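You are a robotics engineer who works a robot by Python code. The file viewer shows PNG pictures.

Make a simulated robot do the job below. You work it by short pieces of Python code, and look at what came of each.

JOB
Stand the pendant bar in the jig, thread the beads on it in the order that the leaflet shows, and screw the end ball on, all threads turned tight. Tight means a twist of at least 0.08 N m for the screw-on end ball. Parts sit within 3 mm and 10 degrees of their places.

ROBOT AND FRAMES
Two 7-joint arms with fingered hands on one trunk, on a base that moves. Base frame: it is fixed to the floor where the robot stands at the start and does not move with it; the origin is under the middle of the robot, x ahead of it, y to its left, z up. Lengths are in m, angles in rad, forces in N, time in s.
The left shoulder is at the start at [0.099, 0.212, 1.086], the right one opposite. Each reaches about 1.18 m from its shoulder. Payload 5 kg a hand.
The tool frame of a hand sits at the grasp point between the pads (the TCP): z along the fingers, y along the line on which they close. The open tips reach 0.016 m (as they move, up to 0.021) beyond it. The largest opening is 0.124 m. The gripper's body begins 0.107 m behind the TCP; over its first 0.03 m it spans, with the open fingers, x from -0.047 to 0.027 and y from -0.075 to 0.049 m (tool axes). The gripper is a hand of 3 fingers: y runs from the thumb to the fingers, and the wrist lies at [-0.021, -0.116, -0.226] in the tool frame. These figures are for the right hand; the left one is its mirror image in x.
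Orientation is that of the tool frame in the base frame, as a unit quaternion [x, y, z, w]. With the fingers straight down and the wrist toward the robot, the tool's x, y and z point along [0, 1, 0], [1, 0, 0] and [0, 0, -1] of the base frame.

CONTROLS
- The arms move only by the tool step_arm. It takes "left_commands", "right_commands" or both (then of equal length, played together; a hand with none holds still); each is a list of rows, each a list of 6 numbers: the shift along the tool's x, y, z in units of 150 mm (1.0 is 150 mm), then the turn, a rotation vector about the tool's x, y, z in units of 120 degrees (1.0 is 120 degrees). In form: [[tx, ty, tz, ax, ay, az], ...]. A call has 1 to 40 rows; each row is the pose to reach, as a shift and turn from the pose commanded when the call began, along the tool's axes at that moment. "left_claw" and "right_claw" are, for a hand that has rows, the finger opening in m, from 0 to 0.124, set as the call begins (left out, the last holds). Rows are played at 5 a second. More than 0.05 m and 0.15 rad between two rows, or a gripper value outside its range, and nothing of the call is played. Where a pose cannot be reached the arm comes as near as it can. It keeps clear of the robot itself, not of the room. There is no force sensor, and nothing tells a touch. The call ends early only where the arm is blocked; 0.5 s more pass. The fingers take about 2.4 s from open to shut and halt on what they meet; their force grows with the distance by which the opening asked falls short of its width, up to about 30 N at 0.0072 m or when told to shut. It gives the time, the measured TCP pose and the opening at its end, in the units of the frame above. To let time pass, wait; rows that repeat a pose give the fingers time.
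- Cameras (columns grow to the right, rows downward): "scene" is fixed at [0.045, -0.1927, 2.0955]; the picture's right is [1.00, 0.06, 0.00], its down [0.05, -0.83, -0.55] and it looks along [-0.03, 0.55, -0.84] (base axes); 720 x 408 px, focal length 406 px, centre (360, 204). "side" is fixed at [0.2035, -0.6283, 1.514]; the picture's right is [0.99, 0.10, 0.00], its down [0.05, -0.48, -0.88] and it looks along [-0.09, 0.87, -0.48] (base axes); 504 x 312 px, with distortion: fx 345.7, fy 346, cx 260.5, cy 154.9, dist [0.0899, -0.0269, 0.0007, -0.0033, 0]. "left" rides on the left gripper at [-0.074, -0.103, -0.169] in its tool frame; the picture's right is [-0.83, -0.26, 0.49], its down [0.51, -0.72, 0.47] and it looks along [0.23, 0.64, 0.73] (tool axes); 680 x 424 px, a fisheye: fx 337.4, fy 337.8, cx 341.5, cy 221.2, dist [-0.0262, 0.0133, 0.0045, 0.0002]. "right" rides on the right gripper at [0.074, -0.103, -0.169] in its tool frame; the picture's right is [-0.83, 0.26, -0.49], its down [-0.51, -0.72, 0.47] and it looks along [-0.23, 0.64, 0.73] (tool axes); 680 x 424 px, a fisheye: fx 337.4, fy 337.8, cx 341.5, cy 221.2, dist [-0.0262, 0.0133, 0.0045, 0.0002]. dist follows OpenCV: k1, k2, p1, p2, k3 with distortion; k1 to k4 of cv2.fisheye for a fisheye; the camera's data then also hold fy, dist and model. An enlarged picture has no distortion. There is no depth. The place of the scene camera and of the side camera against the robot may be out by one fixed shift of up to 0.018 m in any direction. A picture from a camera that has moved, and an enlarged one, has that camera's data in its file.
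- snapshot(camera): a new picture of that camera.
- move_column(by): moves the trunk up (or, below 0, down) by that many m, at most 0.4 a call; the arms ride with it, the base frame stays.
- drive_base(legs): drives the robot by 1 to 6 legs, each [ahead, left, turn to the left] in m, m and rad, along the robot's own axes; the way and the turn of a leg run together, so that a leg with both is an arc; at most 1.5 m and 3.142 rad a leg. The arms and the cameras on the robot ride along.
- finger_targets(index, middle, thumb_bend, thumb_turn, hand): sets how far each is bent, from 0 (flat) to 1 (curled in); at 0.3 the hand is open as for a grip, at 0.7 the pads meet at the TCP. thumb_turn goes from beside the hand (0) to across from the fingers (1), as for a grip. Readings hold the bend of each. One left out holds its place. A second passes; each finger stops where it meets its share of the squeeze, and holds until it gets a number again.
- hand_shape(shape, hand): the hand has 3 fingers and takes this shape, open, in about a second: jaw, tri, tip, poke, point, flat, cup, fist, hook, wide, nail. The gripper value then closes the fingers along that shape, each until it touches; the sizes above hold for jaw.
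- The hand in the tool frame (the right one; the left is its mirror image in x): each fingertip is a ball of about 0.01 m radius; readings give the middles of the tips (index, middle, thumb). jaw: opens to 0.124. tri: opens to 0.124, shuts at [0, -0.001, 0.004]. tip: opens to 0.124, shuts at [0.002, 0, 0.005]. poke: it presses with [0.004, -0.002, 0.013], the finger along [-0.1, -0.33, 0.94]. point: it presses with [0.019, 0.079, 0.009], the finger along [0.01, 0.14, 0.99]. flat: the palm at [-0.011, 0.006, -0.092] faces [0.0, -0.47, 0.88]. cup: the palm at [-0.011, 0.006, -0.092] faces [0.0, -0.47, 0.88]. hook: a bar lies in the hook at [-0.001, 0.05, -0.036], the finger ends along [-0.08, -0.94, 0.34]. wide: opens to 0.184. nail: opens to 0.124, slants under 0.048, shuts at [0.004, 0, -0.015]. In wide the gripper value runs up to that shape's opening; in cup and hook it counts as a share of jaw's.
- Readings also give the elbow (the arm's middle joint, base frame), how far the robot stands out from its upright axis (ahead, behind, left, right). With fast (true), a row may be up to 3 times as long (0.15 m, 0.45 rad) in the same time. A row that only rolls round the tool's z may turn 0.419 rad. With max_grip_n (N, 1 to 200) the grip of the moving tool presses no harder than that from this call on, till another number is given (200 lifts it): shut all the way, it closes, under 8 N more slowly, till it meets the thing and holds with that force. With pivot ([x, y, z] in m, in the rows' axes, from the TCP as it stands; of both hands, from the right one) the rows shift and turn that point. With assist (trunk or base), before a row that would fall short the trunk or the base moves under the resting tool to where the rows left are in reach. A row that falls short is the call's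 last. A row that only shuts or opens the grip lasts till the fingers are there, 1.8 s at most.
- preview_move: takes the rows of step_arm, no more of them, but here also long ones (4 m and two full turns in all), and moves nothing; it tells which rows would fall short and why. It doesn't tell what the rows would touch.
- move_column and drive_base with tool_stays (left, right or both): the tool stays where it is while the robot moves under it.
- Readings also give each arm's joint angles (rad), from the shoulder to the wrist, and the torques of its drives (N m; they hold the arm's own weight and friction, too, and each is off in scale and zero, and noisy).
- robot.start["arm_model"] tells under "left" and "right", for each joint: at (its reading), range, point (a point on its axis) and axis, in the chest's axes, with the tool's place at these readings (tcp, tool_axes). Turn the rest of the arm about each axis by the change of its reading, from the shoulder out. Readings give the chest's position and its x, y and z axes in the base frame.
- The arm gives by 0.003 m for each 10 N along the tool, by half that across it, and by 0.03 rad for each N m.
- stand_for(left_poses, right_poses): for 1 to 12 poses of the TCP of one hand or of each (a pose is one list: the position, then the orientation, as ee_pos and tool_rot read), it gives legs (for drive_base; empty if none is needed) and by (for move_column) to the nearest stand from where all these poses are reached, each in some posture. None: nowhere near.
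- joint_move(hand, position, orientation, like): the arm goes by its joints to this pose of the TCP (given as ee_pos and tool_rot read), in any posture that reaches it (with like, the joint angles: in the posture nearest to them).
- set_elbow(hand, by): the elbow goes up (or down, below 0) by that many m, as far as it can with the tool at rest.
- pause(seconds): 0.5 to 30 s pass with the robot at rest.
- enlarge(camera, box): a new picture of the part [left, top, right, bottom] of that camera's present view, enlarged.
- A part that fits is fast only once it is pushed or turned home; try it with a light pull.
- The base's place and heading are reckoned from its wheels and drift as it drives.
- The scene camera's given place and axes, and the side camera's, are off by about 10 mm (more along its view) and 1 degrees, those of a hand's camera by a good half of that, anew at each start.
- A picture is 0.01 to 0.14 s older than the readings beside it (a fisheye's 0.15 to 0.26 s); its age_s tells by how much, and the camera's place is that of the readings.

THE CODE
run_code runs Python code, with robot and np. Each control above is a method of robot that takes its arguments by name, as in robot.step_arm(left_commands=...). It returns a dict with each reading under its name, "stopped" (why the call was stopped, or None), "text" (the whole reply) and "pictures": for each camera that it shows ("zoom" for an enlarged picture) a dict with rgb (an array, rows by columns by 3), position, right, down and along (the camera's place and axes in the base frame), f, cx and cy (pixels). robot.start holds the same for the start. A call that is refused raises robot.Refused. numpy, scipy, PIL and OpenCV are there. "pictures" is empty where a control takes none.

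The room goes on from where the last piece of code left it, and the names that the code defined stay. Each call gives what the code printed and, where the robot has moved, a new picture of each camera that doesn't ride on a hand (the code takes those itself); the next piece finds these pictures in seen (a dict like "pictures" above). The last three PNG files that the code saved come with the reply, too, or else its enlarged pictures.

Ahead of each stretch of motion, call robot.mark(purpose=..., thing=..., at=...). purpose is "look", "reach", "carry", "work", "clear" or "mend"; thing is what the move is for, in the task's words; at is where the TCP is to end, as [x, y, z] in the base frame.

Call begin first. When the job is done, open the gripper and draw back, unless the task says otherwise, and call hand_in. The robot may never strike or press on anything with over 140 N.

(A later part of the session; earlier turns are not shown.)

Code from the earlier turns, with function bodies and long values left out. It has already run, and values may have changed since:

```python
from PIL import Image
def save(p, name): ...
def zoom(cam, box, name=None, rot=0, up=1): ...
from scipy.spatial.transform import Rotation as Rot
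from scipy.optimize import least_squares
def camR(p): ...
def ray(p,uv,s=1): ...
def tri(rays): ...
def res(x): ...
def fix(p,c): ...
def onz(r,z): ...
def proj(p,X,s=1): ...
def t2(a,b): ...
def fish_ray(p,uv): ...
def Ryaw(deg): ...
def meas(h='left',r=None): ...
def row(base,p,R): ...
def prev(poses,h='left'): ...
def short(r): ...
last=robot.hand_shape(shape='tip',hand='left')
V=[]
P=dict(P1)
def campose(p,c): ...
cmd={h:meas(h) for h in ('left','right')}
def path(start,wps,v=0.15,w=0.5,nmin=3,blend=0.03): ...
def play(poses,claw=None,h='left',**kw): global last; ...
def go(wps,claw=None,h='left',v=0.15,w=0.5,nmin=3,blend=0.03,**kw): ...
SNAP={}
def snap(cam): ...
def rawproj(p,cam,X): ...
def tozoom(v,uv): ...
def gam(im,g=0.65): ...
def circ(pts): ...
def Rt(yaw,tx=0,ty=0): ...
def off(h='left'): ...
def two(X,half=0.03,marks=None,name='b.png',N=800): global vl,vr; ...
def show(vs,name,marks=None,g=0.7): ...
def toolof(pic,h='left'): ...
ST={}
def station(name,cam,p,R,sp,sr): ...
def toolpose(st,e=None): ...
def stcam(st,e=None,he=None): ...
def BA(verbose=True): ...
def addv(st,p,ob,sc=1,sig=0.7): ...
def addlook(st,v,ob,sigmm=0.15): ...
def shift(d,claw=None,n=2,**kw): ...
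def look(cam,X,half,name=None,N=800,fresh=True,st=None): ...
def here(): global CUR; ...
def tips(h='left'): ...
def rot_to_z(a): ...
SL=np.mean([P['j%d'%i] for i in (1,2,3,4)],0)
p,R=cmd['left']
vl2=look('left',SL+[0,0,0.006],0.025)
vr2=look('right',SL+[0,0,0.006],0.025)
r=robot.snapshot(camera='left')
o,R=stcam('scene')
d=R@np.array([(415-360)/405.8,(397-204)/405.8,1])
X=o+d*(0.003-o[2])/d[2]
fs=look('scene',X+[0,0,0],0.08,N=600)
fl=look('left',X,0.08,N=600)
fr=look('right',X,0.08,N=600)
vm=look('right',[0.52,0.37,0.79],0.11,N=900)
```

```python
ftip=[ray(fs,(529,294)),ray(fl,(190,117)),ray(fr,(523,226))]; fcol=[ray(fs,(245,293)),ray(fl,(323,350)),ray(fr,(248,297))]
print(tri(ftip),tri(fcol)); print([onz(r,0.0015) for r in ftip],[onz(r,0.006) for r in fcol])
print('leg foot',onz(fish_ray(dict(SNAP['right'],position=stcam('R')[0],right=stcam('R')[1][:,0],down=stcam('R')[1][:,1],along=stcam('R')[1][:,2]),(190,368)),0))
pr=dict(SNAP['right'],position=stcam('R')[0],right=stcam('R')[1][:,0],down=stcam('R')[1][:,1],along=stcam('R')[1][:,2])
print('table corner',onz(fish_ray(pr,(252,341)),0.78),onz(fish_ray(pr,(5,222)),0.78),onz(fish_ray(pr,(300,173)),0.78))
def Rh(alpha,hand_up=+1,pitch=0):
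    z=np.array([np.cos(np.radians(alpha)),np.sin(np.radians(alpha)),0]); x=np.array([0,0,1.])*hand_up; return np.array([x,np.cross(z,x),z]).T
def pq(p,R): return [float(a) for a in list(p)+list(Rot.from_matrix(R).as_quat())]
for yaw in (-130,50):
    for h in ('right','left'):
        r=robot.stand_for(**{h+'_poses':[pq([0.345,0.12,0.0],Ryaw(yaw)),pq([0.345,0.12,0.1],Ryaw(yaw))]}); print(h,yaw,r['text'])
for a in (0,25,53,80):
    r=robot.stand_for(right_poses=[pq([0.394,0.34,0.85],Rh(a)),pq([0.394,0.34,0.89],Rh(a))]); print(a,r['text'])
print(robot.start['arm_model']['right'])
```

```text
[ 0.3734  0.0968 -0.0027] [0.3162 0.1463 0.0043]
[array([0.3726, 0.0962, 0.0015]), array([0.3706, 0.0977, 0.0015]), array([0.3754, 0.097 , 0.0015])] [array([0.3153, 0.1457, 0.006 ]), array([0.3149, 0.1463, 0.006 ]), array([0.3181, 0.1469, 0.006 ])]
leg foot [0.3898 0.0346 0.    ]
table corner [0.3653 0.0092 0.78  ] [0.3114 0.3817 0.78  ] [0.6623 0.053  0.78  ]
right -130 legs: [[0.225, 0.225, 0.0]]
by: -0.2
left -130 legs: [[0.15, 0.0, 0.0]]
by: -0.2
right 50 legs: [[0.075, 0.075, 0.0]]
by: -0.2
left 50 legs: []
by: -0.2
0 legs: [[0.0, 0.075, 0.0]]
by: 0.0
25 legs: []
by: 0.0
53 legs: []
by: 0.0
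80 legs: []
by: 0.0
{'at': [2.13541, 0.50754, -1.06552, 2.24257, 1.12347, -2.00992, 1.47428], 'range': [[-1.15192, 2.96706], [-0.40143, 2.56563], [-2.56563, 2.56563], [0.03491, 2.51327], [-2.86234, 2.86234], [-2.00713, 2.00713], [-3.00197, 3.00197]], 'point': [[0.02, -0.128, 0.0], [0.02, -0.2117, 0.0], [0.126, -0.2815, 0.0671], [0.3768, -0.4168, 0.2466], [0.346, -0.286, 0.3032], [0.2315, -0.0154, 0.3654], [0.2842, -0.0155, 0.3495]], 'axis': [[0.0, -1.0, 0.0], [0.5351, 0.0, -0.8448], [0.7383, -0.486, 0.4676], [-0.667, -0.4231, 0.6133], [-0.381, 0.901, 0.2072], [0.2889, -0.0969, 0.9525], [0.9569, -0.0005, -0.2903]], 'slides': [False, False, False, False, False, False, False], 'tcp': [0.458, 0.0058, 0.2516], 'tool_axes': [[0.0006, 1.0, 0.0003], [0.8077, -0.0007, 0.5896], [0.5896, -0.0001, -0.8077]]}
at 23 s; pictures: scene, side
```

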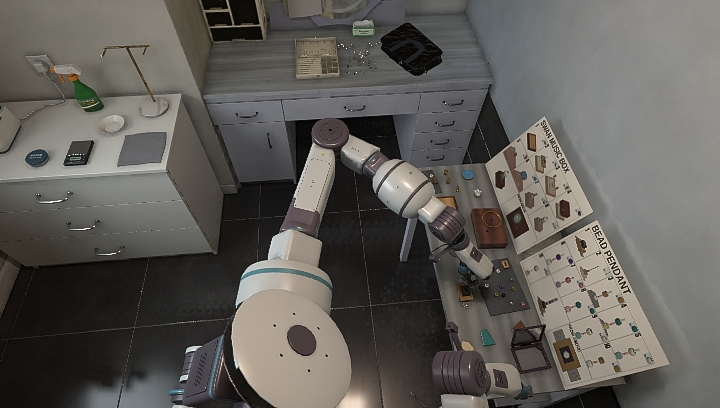

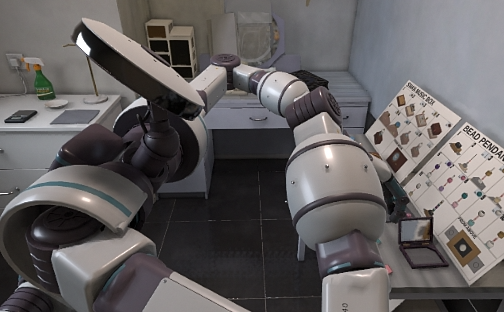

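```python
g1=look('left',[0.39,0.05,0.1],0.2,N=700); g2=look('right',[0.39,0.05,0.1],0.2,N=700)
show([g1,g2],'a.png',[[0.39,0.035,0],[0.316,0.146,0.006],[0.373,0.097,0]],g=0.55)
AM=robot.start['arm_model']
def fk(h,q,chest=None):
    m=AM[h]; Rr=np.eye(3); t=np.zeros(3); pts=[]
    for i in range(7):
        pt=np.array(m['point'][i]); a=np.array(m['axis'][i]); a=a/np.linalg.norm(a)
        pts.append(Rr@pt+t)
        Ri=Rot.from_rotvec(a*(q[i]-m['at'][i])).as_matrix()
        t=t+Rr@(pt-Ri@pt); Rr=Rr@Ri
    p=Rr@np.array(m['tcp'])+t; R=Rr@np.array(m['tool_axes']).T
    cp,cR=chest or (np.array(last['chest position']),np.array(last['chest axes']).T)
    return cp+cR@p,cR@R,np.array([cp+cR@x for x in pts])
for h in ('left','right'):
    p,R,pts=fk(h,last[h+'_joint angles']); print(p,meas(h)[0]); print(pts)
def ik(h,p,R,q0,chest=None,w=0.02):
    lo,hi=np.array(AM[h]['range']).T; q0=np.clip(q0,lo+1e-3,hi-1e-3)
    def f(q):
        a,b,_=fk(h,q,chest); return np.r_[(a-p)*10,Rot.from_matrix(b@R.T).as_rotvec()*3,(q-q0)*w]
    s=least_squares(f,q0,bounds=(lo,hi)); return s.x,np.linalg.norm(s.fun[:3])/10,np.linalg.norm(s.fun[3:6])/3
for q4 in (2.513,0.035):
    q=np.array(last['left_joint angles']); q[3]=q4; pts=fk('left',q)[2]; print(np.linalg.norm(pts[5]-pts[1]))
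wps=[([0.36,0.37,0.91],Ryaw(-25)),([0.22,0.46,0.88],Ryaw(-15)),([0.2,0.42,0.66],Ryaw(5)),([0.24,0.26,0.40],Ryaw(35))]
print(prev(wps)['text'])
```

```text
[0.3944 0.3452 0.868 ] [0.3957 0.3454 0.8686]
[[-0.1483  0.1293  1.083 ]
 [-0.1479  0.2131  1.083 ]
 [-0.1358  0.3556  1.0967]
 [-0.0719  0.6848  1.1268]
 [ 0.0579  0.6196  1.1139]
 [ 0.2835  0.4237  1.0831]
 [ 0.3164  0.4078  1.042 ]]
[0.3523 0.0058 1.0313] [0.353  0.0042 1.0316]
[[-0.1495 -0.1266  1.083 ]
 [-0.1498 -0.2103  1.083 ]
 [-0.0247 -0.2802  1.0751]
 [ 0.2836 -0.4159  1.0736]
 [ 0.292  -0.2854  1.1381]
 [ 0.2363 -0.0152  1.2567]
 [ 0.2695 -0.0154  1.2128]]
0.35441900935496257
0.921143979039312
every row is in reach
left fingertips at the last pose, as now bent (base frame): [[0.245, 0.259, 0.397], [0.229, 0.268, 0.472], [0.233, 0.256, 0.399]]
at 23 s; pictures: scene, side, a.png
```

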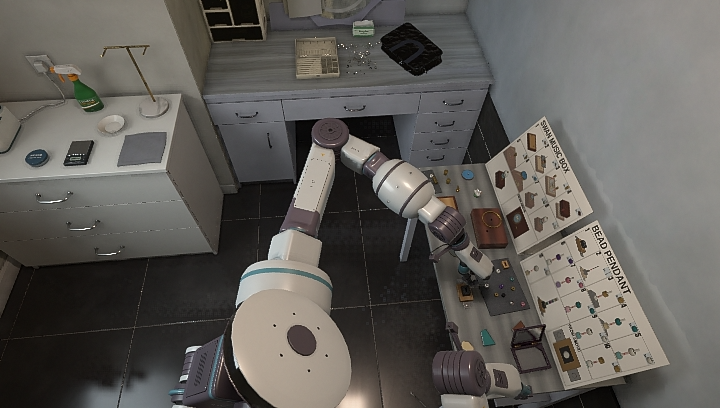

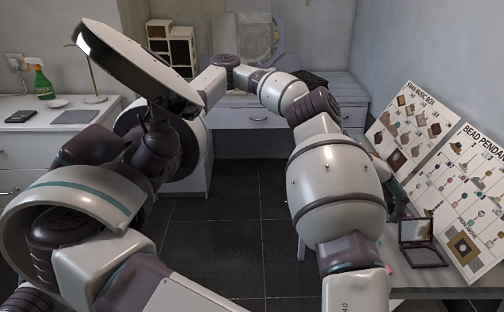

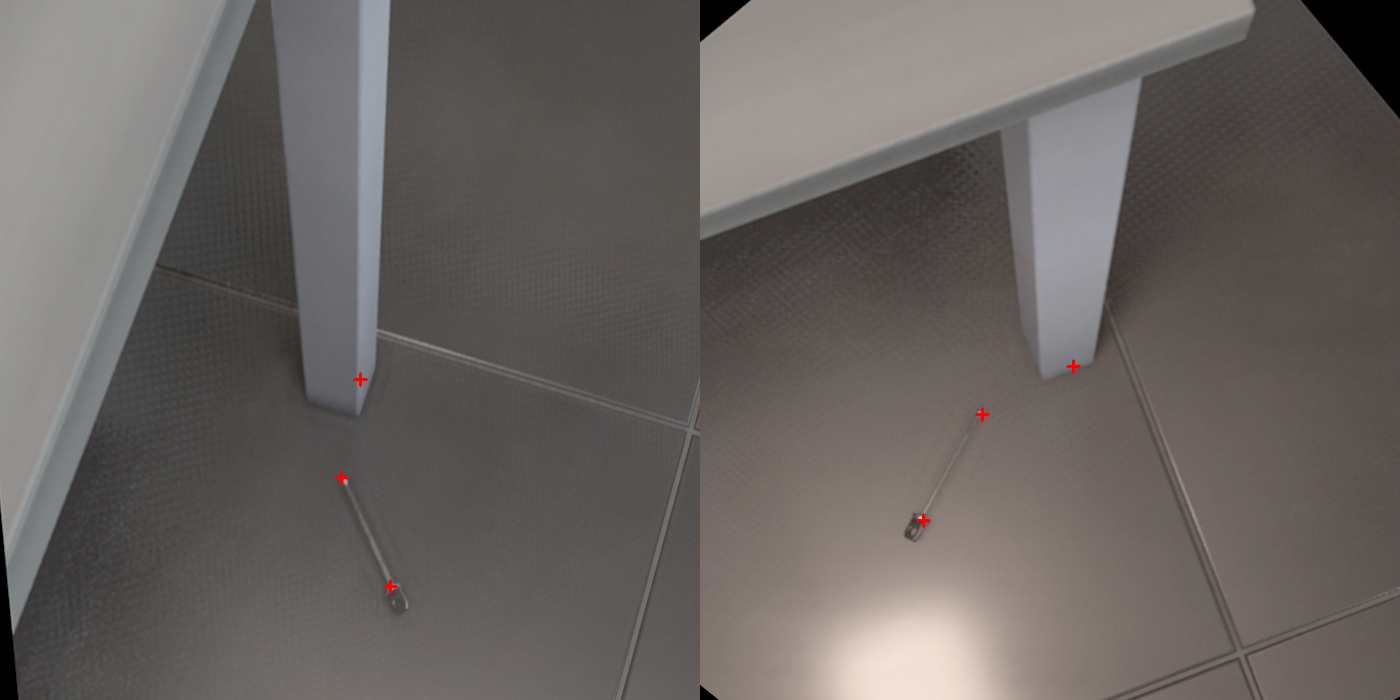

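```python
robot.mark(purpose='mend',thing='pendant bar',at=[0.338,0.127,0.06])
go(wps,claw=0.02,v=0.2,w=0.7,blend=0.06)
print(last['left_elbow'],last['left_joint angles'],last['chest position'])
last=robot.move_column(by=-0.15,tool_stays='right'); print(last['text'])
```

```text
t 29.4 stopped None pos [0.2375 0.2604 0.4021] err mm [-2.5  0.4  2.1] rot err mrad [-3.549   1.8475 -7.6271] gap 0.0211 tips [[-0.0021, 0.02, 0.0049], [0.0129, -0.004, -0.0571], [-0.0003, -0.0205, 0.0031]]
[-0.2988, 0.3268, 0.6434] [0.23, 0.251, -0.175, 2.058, -0.354, -1.213, 0.963] [-0.1647, 0.0005, 1.0976]
clock: 32.4
left_ee_pos: [0.2384, 0.2601, 0.2508]
left_tool_rot: [0.464, 0.886, -0.001, -0.002]
left_finger_gap: 0.0211
left_shape: tip
left_bend: [0.62, 0.93, 0.63, 1.0]
left_fingertips: [[-0.0021, 0.02, 0.0049], [0.0129, -0.004, -0.0571], [-0.0003, -0.0205, 0.0031]]
left_joint angles: [0.272, 0.251, -0.162, 2.138, -0.377, -1.204, 0.97]
left_joint torques: [-1.33, 4.46, -0.77, 15.2, -0.84, 1.07, 0.53]
left_elbow: [-0.2943, 0.3274, 0.4969]
right_ee_pos: [0.3538, 0.0051, 1.0312]
right_tool_rot: [0.709, 0.706, 0.0, 0.001]
right_finger_gap: 0.1235
right_shape: jaw
right_bend: [0.3, 0.3, 0.3, 0.97]
right_fingertips: [[0.0095, 0.0709, 0.0033], [-0.0162, 0.0725, 0.0052], [0.0003, -0.0718, 0.0026]]
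right_joint angles: [2.653, 0.501, -1.061, 2.112, 1.482, -2.011, 1.517]
right_joint torques: [26.28, -3.84, 8.82, -6.6, -0.98, 0.59, 0.05]
right_elbow: [0.301, -0.4177, 1.0747]
trunk travel left (down, up): [-0.125, 0.438]
robot x, y, heading: [-0.2493, 0.0041, -0.009]
stands out: [0.697, 0.305, 0.399, 0.502]
chest position: [-0.1205, 0.0012, 0.939]
chest axes: [[0.717, -0.0033, -0.6971], [0.0045, 1.0, 0.0], [0.6971, -0.0031, 0.717]]
at 32 s; pictures: scene, side
```

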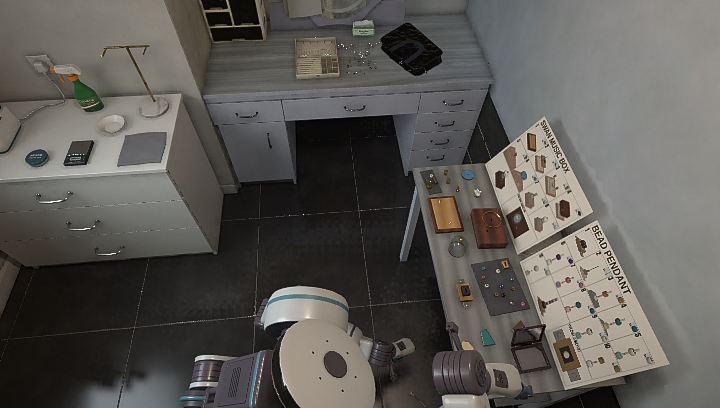

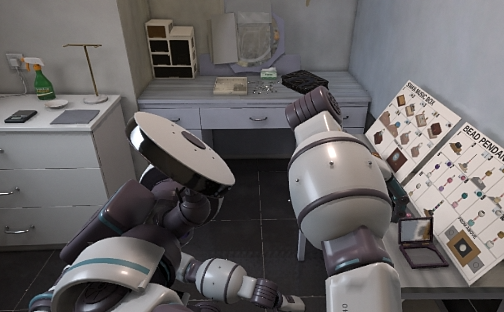

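```python
cmd['left']=(cmd['left'][0]+[0,0,-0.15],cmd['left'][1])
last=robot.hand_shape(shape='nail',hand='left'); print(last['left_fingertips'],last['left_finger_gap'])
FC=np.array([0.3162,0.1463,0.006]); FT=np.array([0.3734,0.0968,0.0015]); bdir=(FT-FC)/np.linalg.norm(FT-FC)
yawb=np.degrees(np.arctan2(bdir[1],bdir[0]))+90; print(yawb)
G=FC+0.03*bdir
wps=[([G[0]-0.01,G[1]+0.01,0.10],Ryaw(yawb)),([G[0],G[1],0.03],Ryaw(yawb))]
r=prev(wps+[([G[0],G[1],-0.012],Ryaw(yawb))]); print(r['text'])
if 'every row' in r['text']:
    go(wps,claw=0.014,v=0.15,w=0.6,blend=0.04)
    here()
    T=tips(); vl=look('left',G+[0,0,0.015],0.06); vr=look('right',G+[0,0,0.015],0.1); show([vl,vr],'b.png',[T[0],T[2],FC,FT],g=0.55)
    print(last['left_elbow'],last['left_joint angles'])
```

```text
[[0.0002, 0.0699, 0.0039], [0.0129, -0.004, -0.0571], [-0.0005, -0.0702, 0.0018]] 0.1149
49.12759170251173
every row is in reach
left fingertips at the last pose, as now bent (base frame): [[0.381, 0.178, -0.015], [0.324, 0.131, 0.046], [0.289, 0.072, -0.013]]
t 36.7 stopped None pos [0.3358 0.1244 0.0318] err mm [-3.045  -2.3033  1.8   ] rot err mrad [-1.1755  2.5718 -1.6089] gap 0.0143 tips [[-0.0044, 0.0165, -0.0137], [0.0129, -0.004, -0.0571], [-0.0029, -0.018, -0.0166]]
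L12 tool at [0.3361 0.125  0.0306] read-cmd [-4.1483 -2.3738  1.8652]
[-0.085, 0.2784, 0.4499] [0.752, 0.183, -0.653, 1.321, -0.546, -1.216, 1.723]
at 37 s; pictures: scene, side, b.png
```

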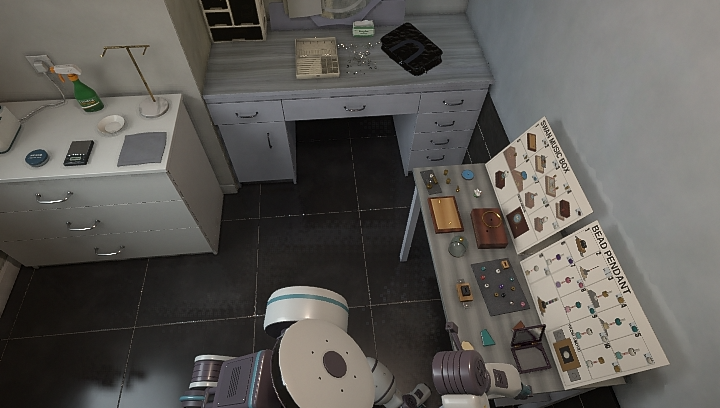

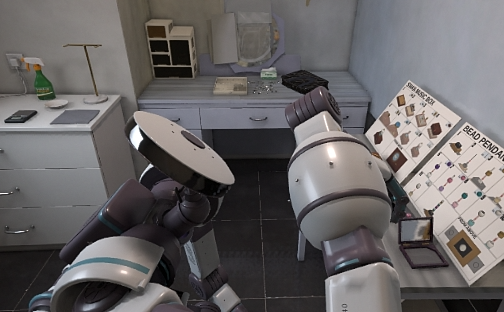

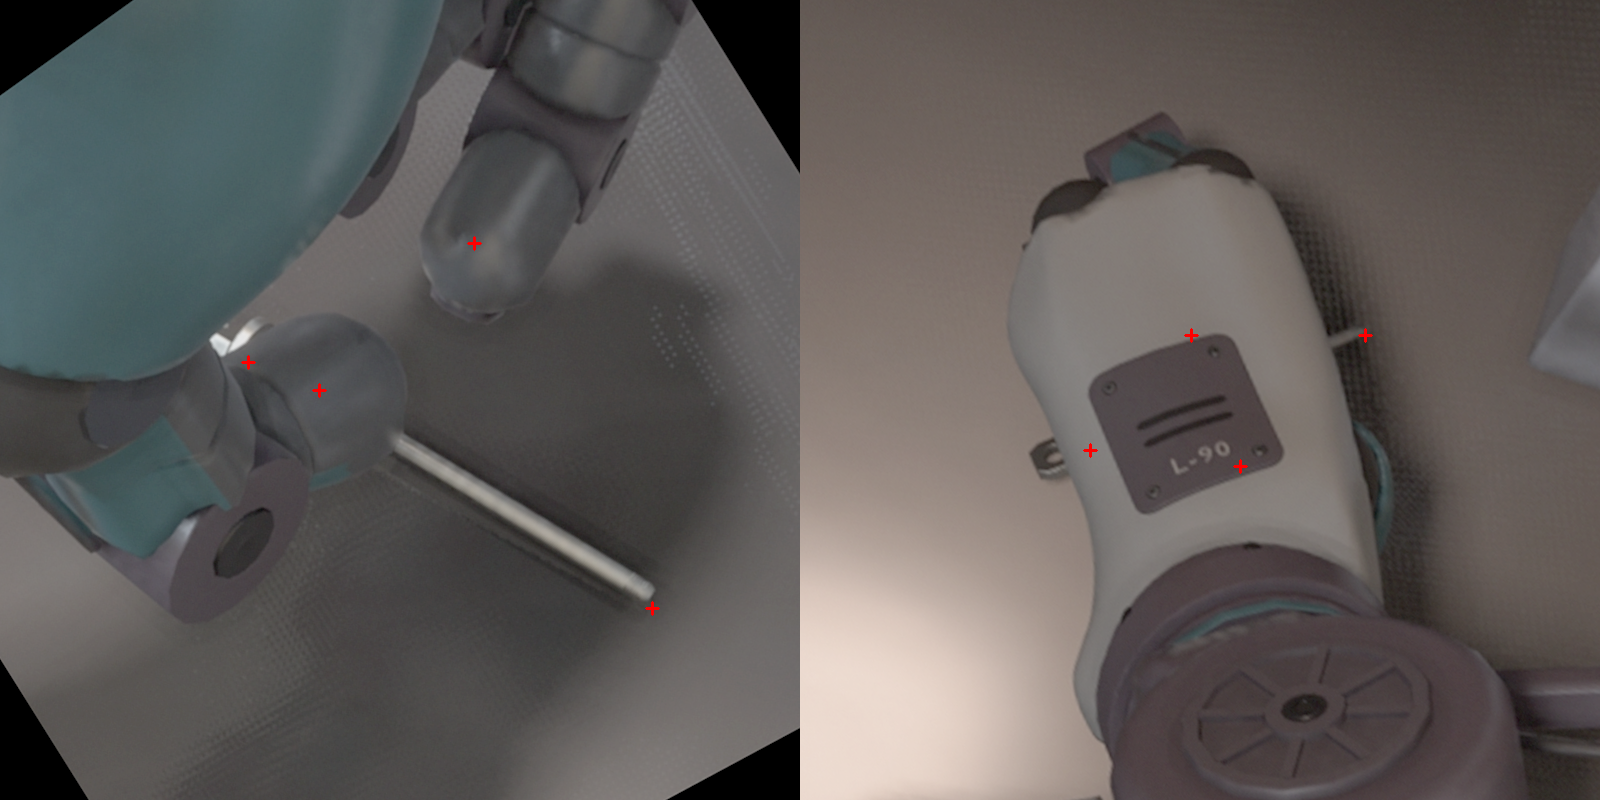

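```python
OFF=np.array([-0.0035,-0.0023,0.0015])
pc,Rc=toolof(SNAP['left']); ST[CUR]['p']=(pc+meas()[0])/2*0.7+0.3*(cmd['left'][0]+OFF); print(ST[CUR]['p'])
vl=look('left',G+[0,0,0.015],0.05,N=1000); T=tips(); show([vl],'b.png',[T[0],T[2],FC,FT],g=0.55)
```

```text
[0.3349 0.1244 0.0318]
at 37 s; pictures: b.png
```

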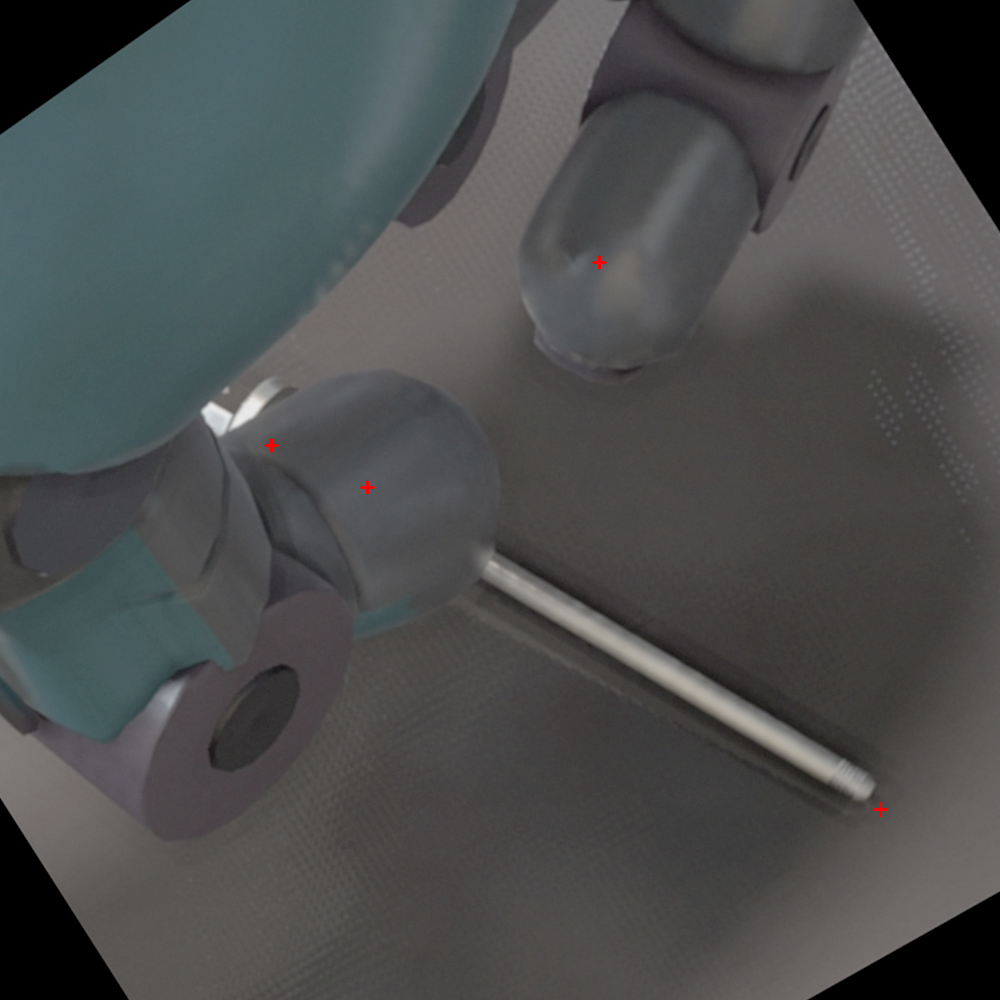

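```python
FT=onz(ray(vl,(868,792)),0.0015); F2=onz(ray(vl,(490,566)),0.0043); bdir=(FT-F2)/np.linalg.norm(FT-F2); print(FT,F2,np.linalg.norm(FT-F2),bdir,np.degrees(np.arctan2(bdir[1],bdir[0]))+90)
FC=FT-0.076*bdir; G=FC+0.028*bdir; print(FC,G)
yawb=np.degrees(np.arctan2(bdir[1],bdir[0]))+90
u=np.array([np.cos(np.radians(yawb)),np.sin(np.radians(yawb)),0])
Rg=Rt(yawb-2,-2)
mid=np.array([-0.0036,0.0002,-0.015])
pg=np.r_[(G-0.002*u-Rg@mid)[:2],0.003]
OFF=toolpose(CUR)[0]-cmd['left'][0]; print(OFF)
go([(pg-OFF+[0,0,0.012],Rg),(pg-OFF,Rg)],v=0.05,w=0.3,blend=0.008)
def here():
    global CUR
    CUR='L%d'%len(ST); pc,Rc=toolof(snap('left')); pm,Rm=meas()
    R=Rot.from_matrix([Rc,Rm]).mean().as_matrix()
    p=0.25*pc+0.25*pm+0.5*(cmd['left'][0]+OFF)
    station(CUR,'left',p,R,0.0006,0.0012); print(CUR,'tool at',p,'read-cmd',((pc+pm)/2-cmd['left'][0])*1000); return p,R
here()
vl=look('left',G+[0,0,0.004],0.05,N=1000); T=tips(); show([vl],'b.png',[T[0],T[2],FC,FT,G],g=0.55)
print(last['left_joint torques'])
```

```text
[0.3726 0.0989 0.0015] [0.338  0.1288 0.0043] 0.045795795446547924 [ 0.7544 -0.6535 -0.0611] 49.09788901246464
[0.3153 0.1486 0.0061] [0.3364 0.1303 0.0044]
[-0.004  -0.0024  0.0018]
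t 38.1 stopped None pos [0.333  0.1317 0.002 ] err mm [-3.611  -2.1031  0.7556] rot err mrad [-4.9899  4.9818 -2.9387] gap 0.0143 tips [[-0.0044, 0.0165, -0.0137], [0.0129, -0.004, -0.0571], [-0.0029, -0.018, -0.0166]]
L13 tool at [0.3325 0.1321 0.0027] read-cmd [-4.282  -1.1472  1.17  ]
[9.54, -0.28, -0.58, 12.87, -1.21, 0.15, 0.49]
at 38 s; pictures: scene, side, b.png
```

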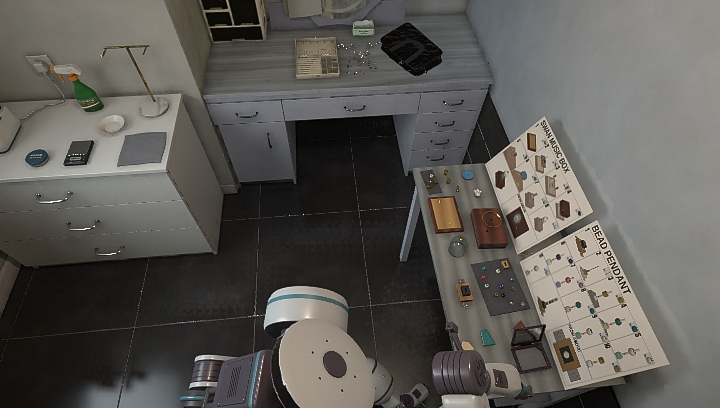

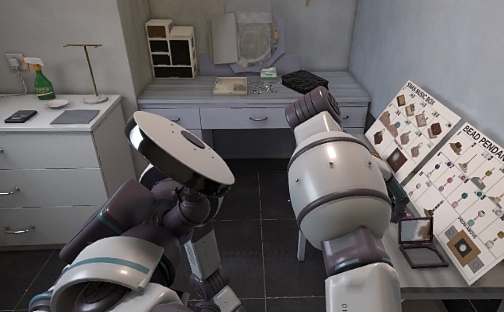

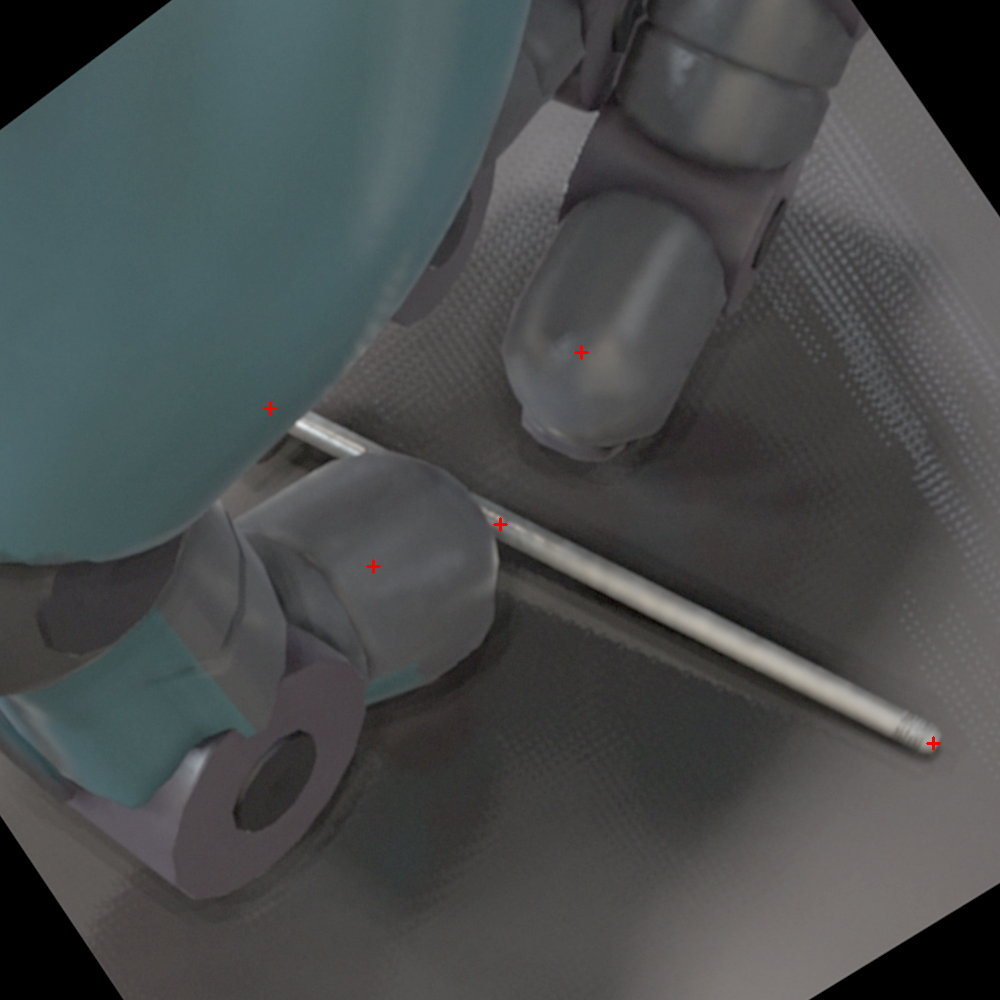

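```python
shift(np.array([0,0,-0.007])-0.001*u,n=3)
print(last['left_joint torques'],last['left_bend'])
here()
vl=look('left',G+[0,0,0.004],0.05,N=1000); T=tips(); show([vl],'b.png',[T[0],T[2],FC,FT,G],g=0.55); print(T)
```

```text
t 39.0 stopped None pos [ 0.3328  0.1327 -0.004 ] err mm [-3.1562 -0.3472  1.7556] rot err mrad [-4.9899  4.9818 -2.9387] gap 0.0143 tips [[-0.0044, 0.0165, -0.0137], [0.0129, -0.004, -0.0571], [-0.0029, -0.018, -0.0166]]
[9.21, -0.46, -1.2, 12.65, -1.28, 0.13, 0.59] [0.73, 0.93, 0.5, 1.0]
L14 tool at [ 0.3318  0.1314 -0.0041] read-cmd [-4.3605 -0.8506  1.5704]
[array([0.346 , 0.1402, 0.01  ]), array([0.3186, 0.1362, 0.0529]), array([0.3213, 0.116 , 0.012 ])]
at 39 s; pictures: scene, side, b.png
```

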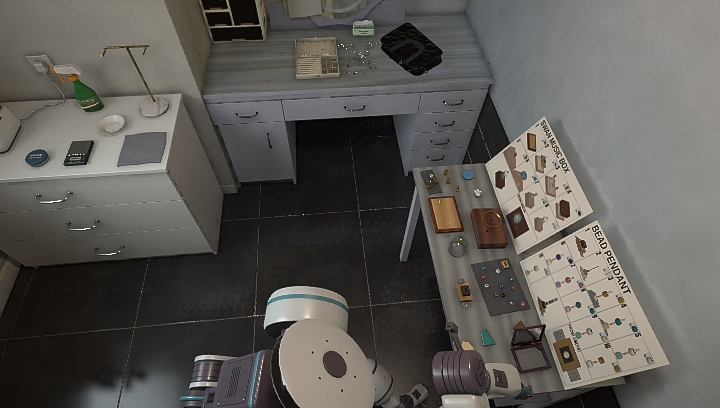

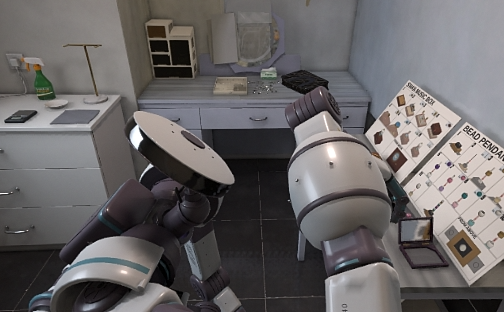

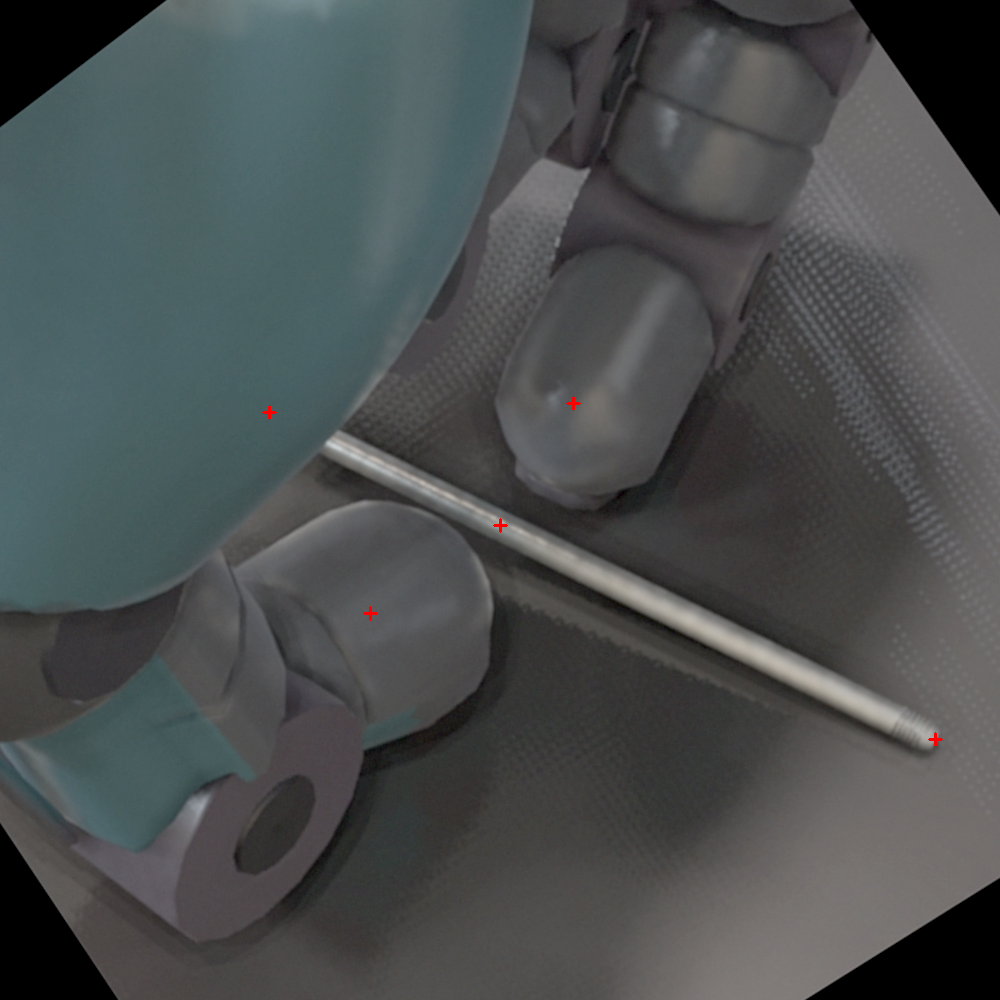

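```python
shift([0,0,-0.002],n=1)
print(last['left_joint torques'],last['left_bend'])
here()
vl=look('left',G+[0,0,0.004],0.05,N=1000); T=tips(); show([vl],'b.png',[T[0],T[2],FC,FT,G],g=0.55); print(T)
```

```text
t 39.5 stopped None pos [ 0.333   0.1327 -0.0044] err mm [-2.9562 -0.3472  3.3556] rot err mrad [-4.9899  4.9818 -2.9387] gap 0.0143 tips [[-0.0059, 0.0173, -0.0149], [0.0129, -0.004, -0.0571], [-0.0029, -0.018, -0.0166]]
[8.94, -0.71, -1.27, 12.24, -1.08, 0.35, 0.52] [0.73, 0.93, 0.5, 1.0]
L15 tool at [ 0.3319  0.1315 -0.0053] read-cmd [-4.1808 -0.8418  3.1807]
[array([0.3477, 0.1397, 0.0101]), array([0.3187, 0.1362, 0.0517]), array([0.3214, 0.116 , 0.0108])]
at 39 s; pictures: scene, side, b.png
```

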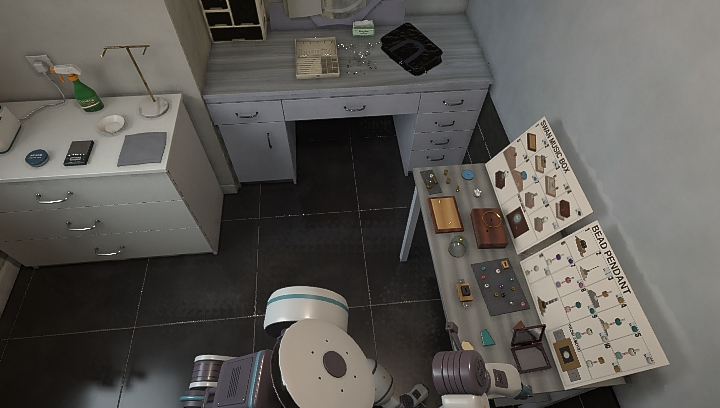

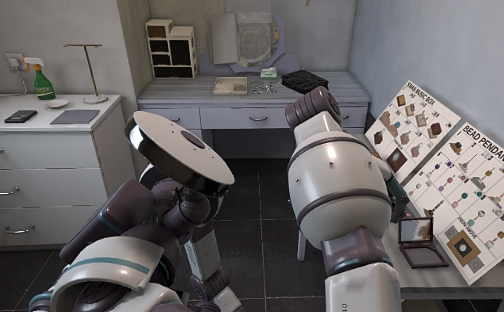

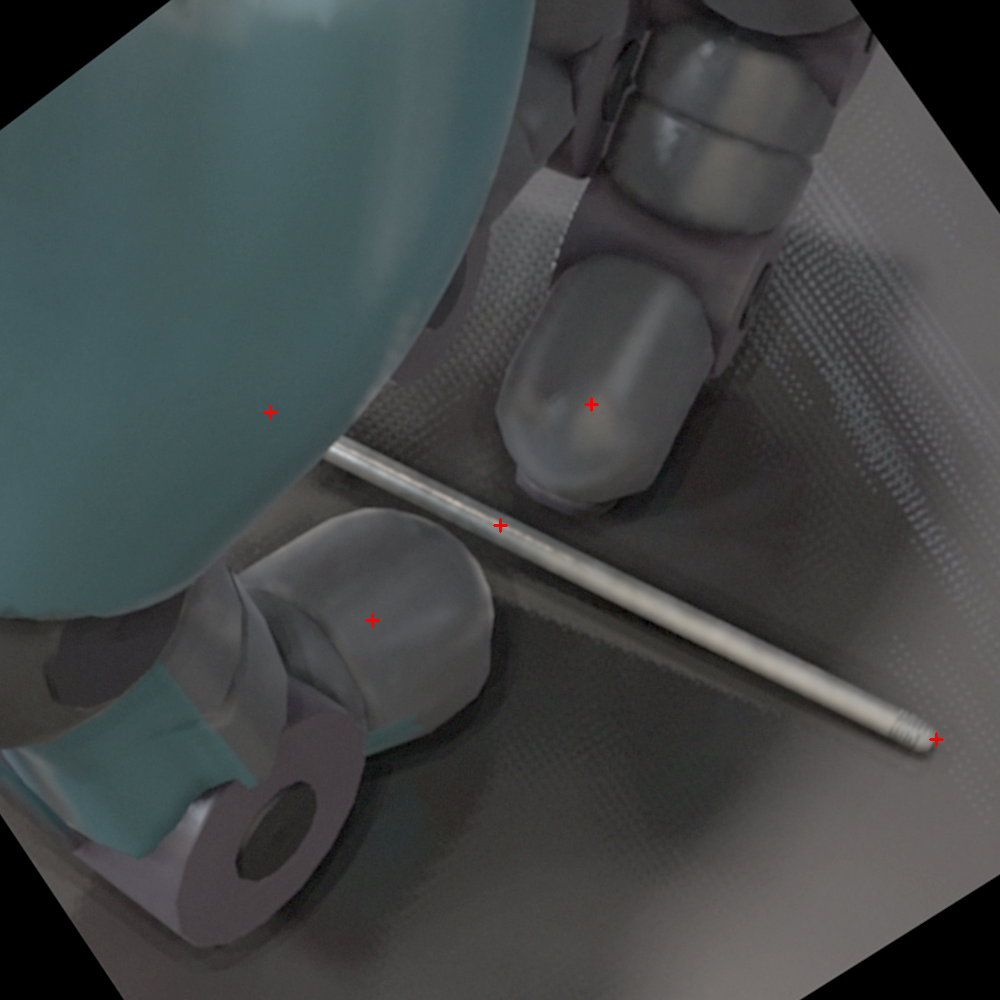

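```python
play([cmd['left']],claw=0.0,max_grip_n=4)
print(last['left_joint torques'],last['left_bend'])
here()
vl=look('left',G+[0,0,0.004],0.05,N=1000); T=tips(); show([vl],'b.png',[T[0],T[2],FC,FT,G],g=0.55); print(T)
```

```text
t 40.2 stopped None pos [ 0.333   0.1327 -0.0045] err mm [-2.9562 -0.3472  3.2556] rot err mrad [-7.5827  3.8519 -2.984 ] gap 0.0046 tips [[-0.0062, 0.0108, -0.0146], [0.0129, -0.004, -0.0571], [-0.0035, -0.0116, -0.0169]]
[8.67, -1.47, -1.95, 11.57, -0.88, 0.22, 0.51] [0.75, 0.93, 0.53, 1.0]
L16 tool at [ 0.3319  0.1314 -0.0053] read-cmd [-4.1866 -0.869   3.0589]
[array([0.3435, 0.1348, 0.0095]), array([0.3187, 0.1363, 0.0516]), array([0.3262, 0.1203, 0.0112])]
at 40 s; pictures: scene, side, b.png
```

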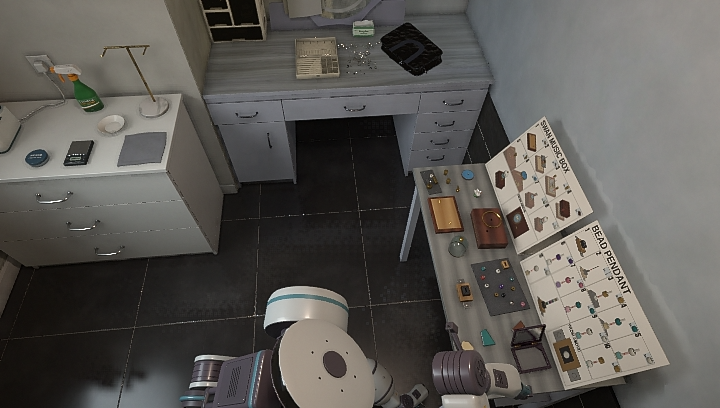

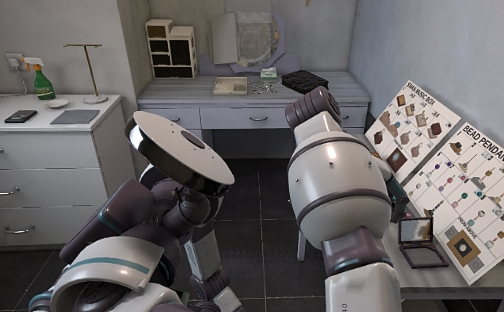

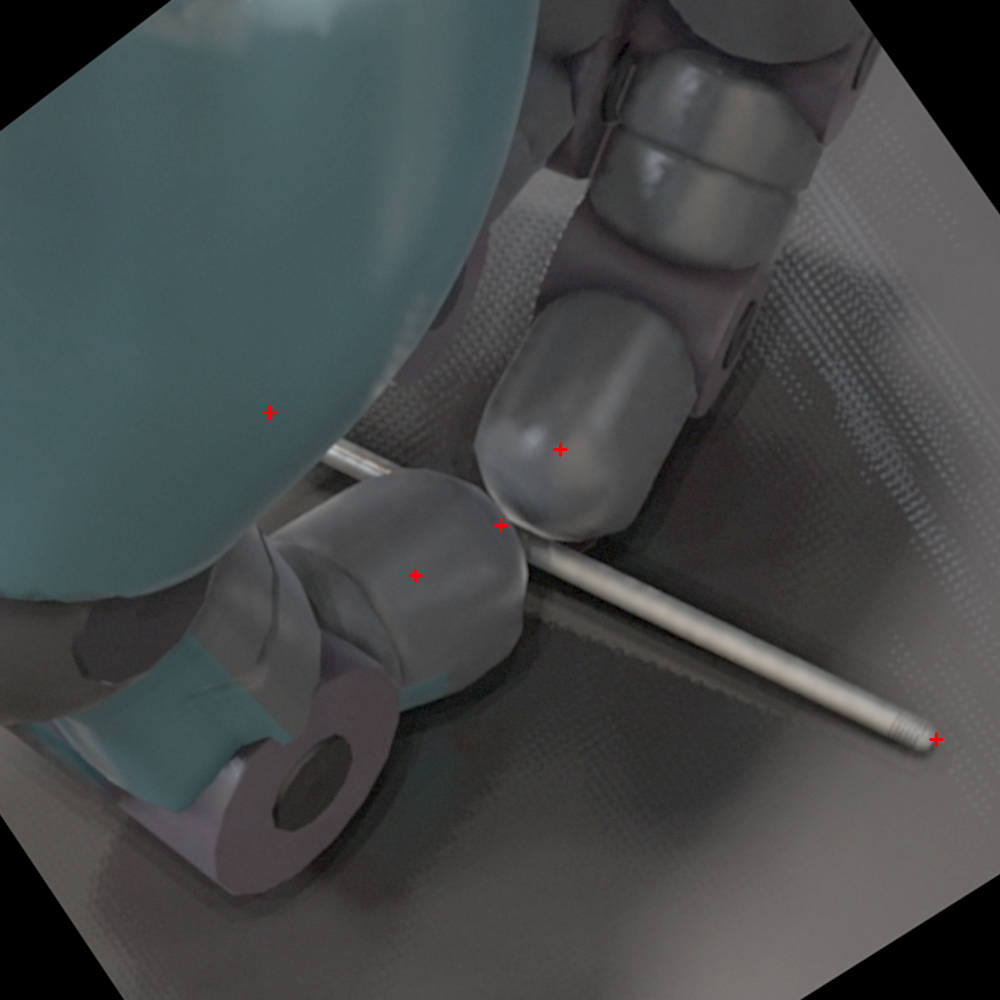

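```python
last=robot.pause(seconds=0.6)
print(last['clock'],last['left_finger_gap'],last['left_fingertips'],last['left_joint torques'],last['left_bend'])
here()
vl=look('left',G+[0,0,0.004],0.05,N=1000); T=tips(); show([vl],'b.png',[T[0],T[2],FC,FT,G],g=0.55); print(T)
```

```text
40.9 0.0 [[-0.0066, 0.0085, -0.0151], [0.0132, -0.005, -0.061], [-0.0029, -0.0097, -0.0167]] [9.78, -0.85, -1.37, 11.81, -0.91, 0.17, 0.5] [0.75, 0.95, 0.54, 1.0]
L17 tool at [ 0.3318  0.1313 -0.0057] read-cmd [-4.4574 -1.1191  2.3564]
[array([0.3421, 0.1327, 0.0096]), array([0.3176, 0.1355, 0.0552]), array([0.3269, 0.1219, 0.0107])]
at 41 s; pictures: scene, side, b.png
```

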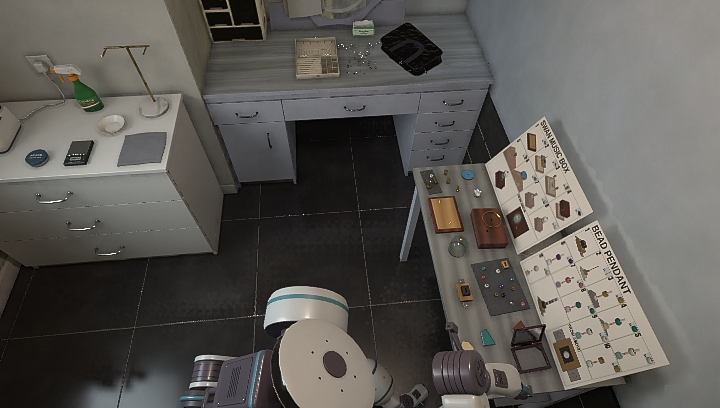

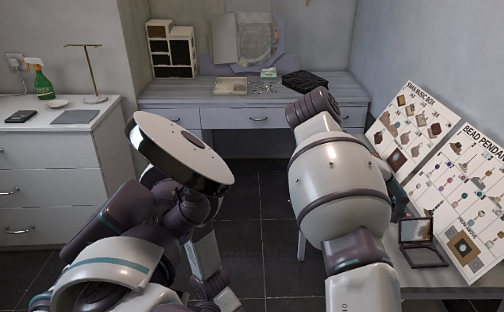

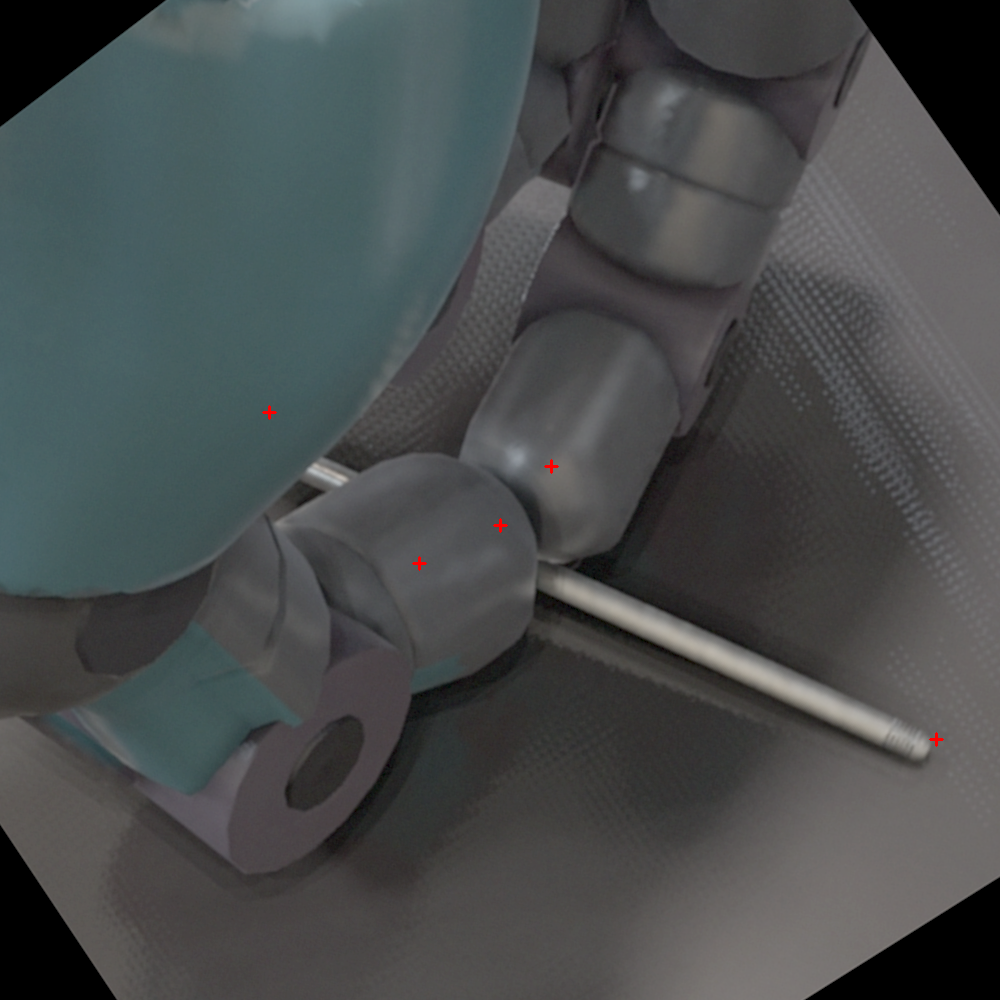

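```python
shift([0,0,0.024],n=3)
here()
vl=look('left',G+[0,0,0.02],0.06,N=1000); T=tips(); show([vl],'b.png',[T[0],T[2],FC,FT,G],g=0.55); print(T)
```

```text
t 42.0 stopped None pos [0.3336 0.1321 0.0164] err mm [-2.3562 -0.9472  0.1556] rot err mrad [-4.9899  4.9818 -2.9387] gap 0.0 tips [[-0.0052, 0.0068, -0.0154], [0.0134, -0.0043, -0.0661], [-0.0029, -0.0097, -0.0167]]
L18 tool at [0.3322 0.1312 0.0174] read-cmd [-3.5151 -1.2556  0.6323]
[array([0.3404, 0.1323, 0.033 ]), array([0.3184, 0.1359, 0.0834]), array([0.3274, 0.1218, 0.0339])]
at 42 s; pictures: scene, side, b.png
```

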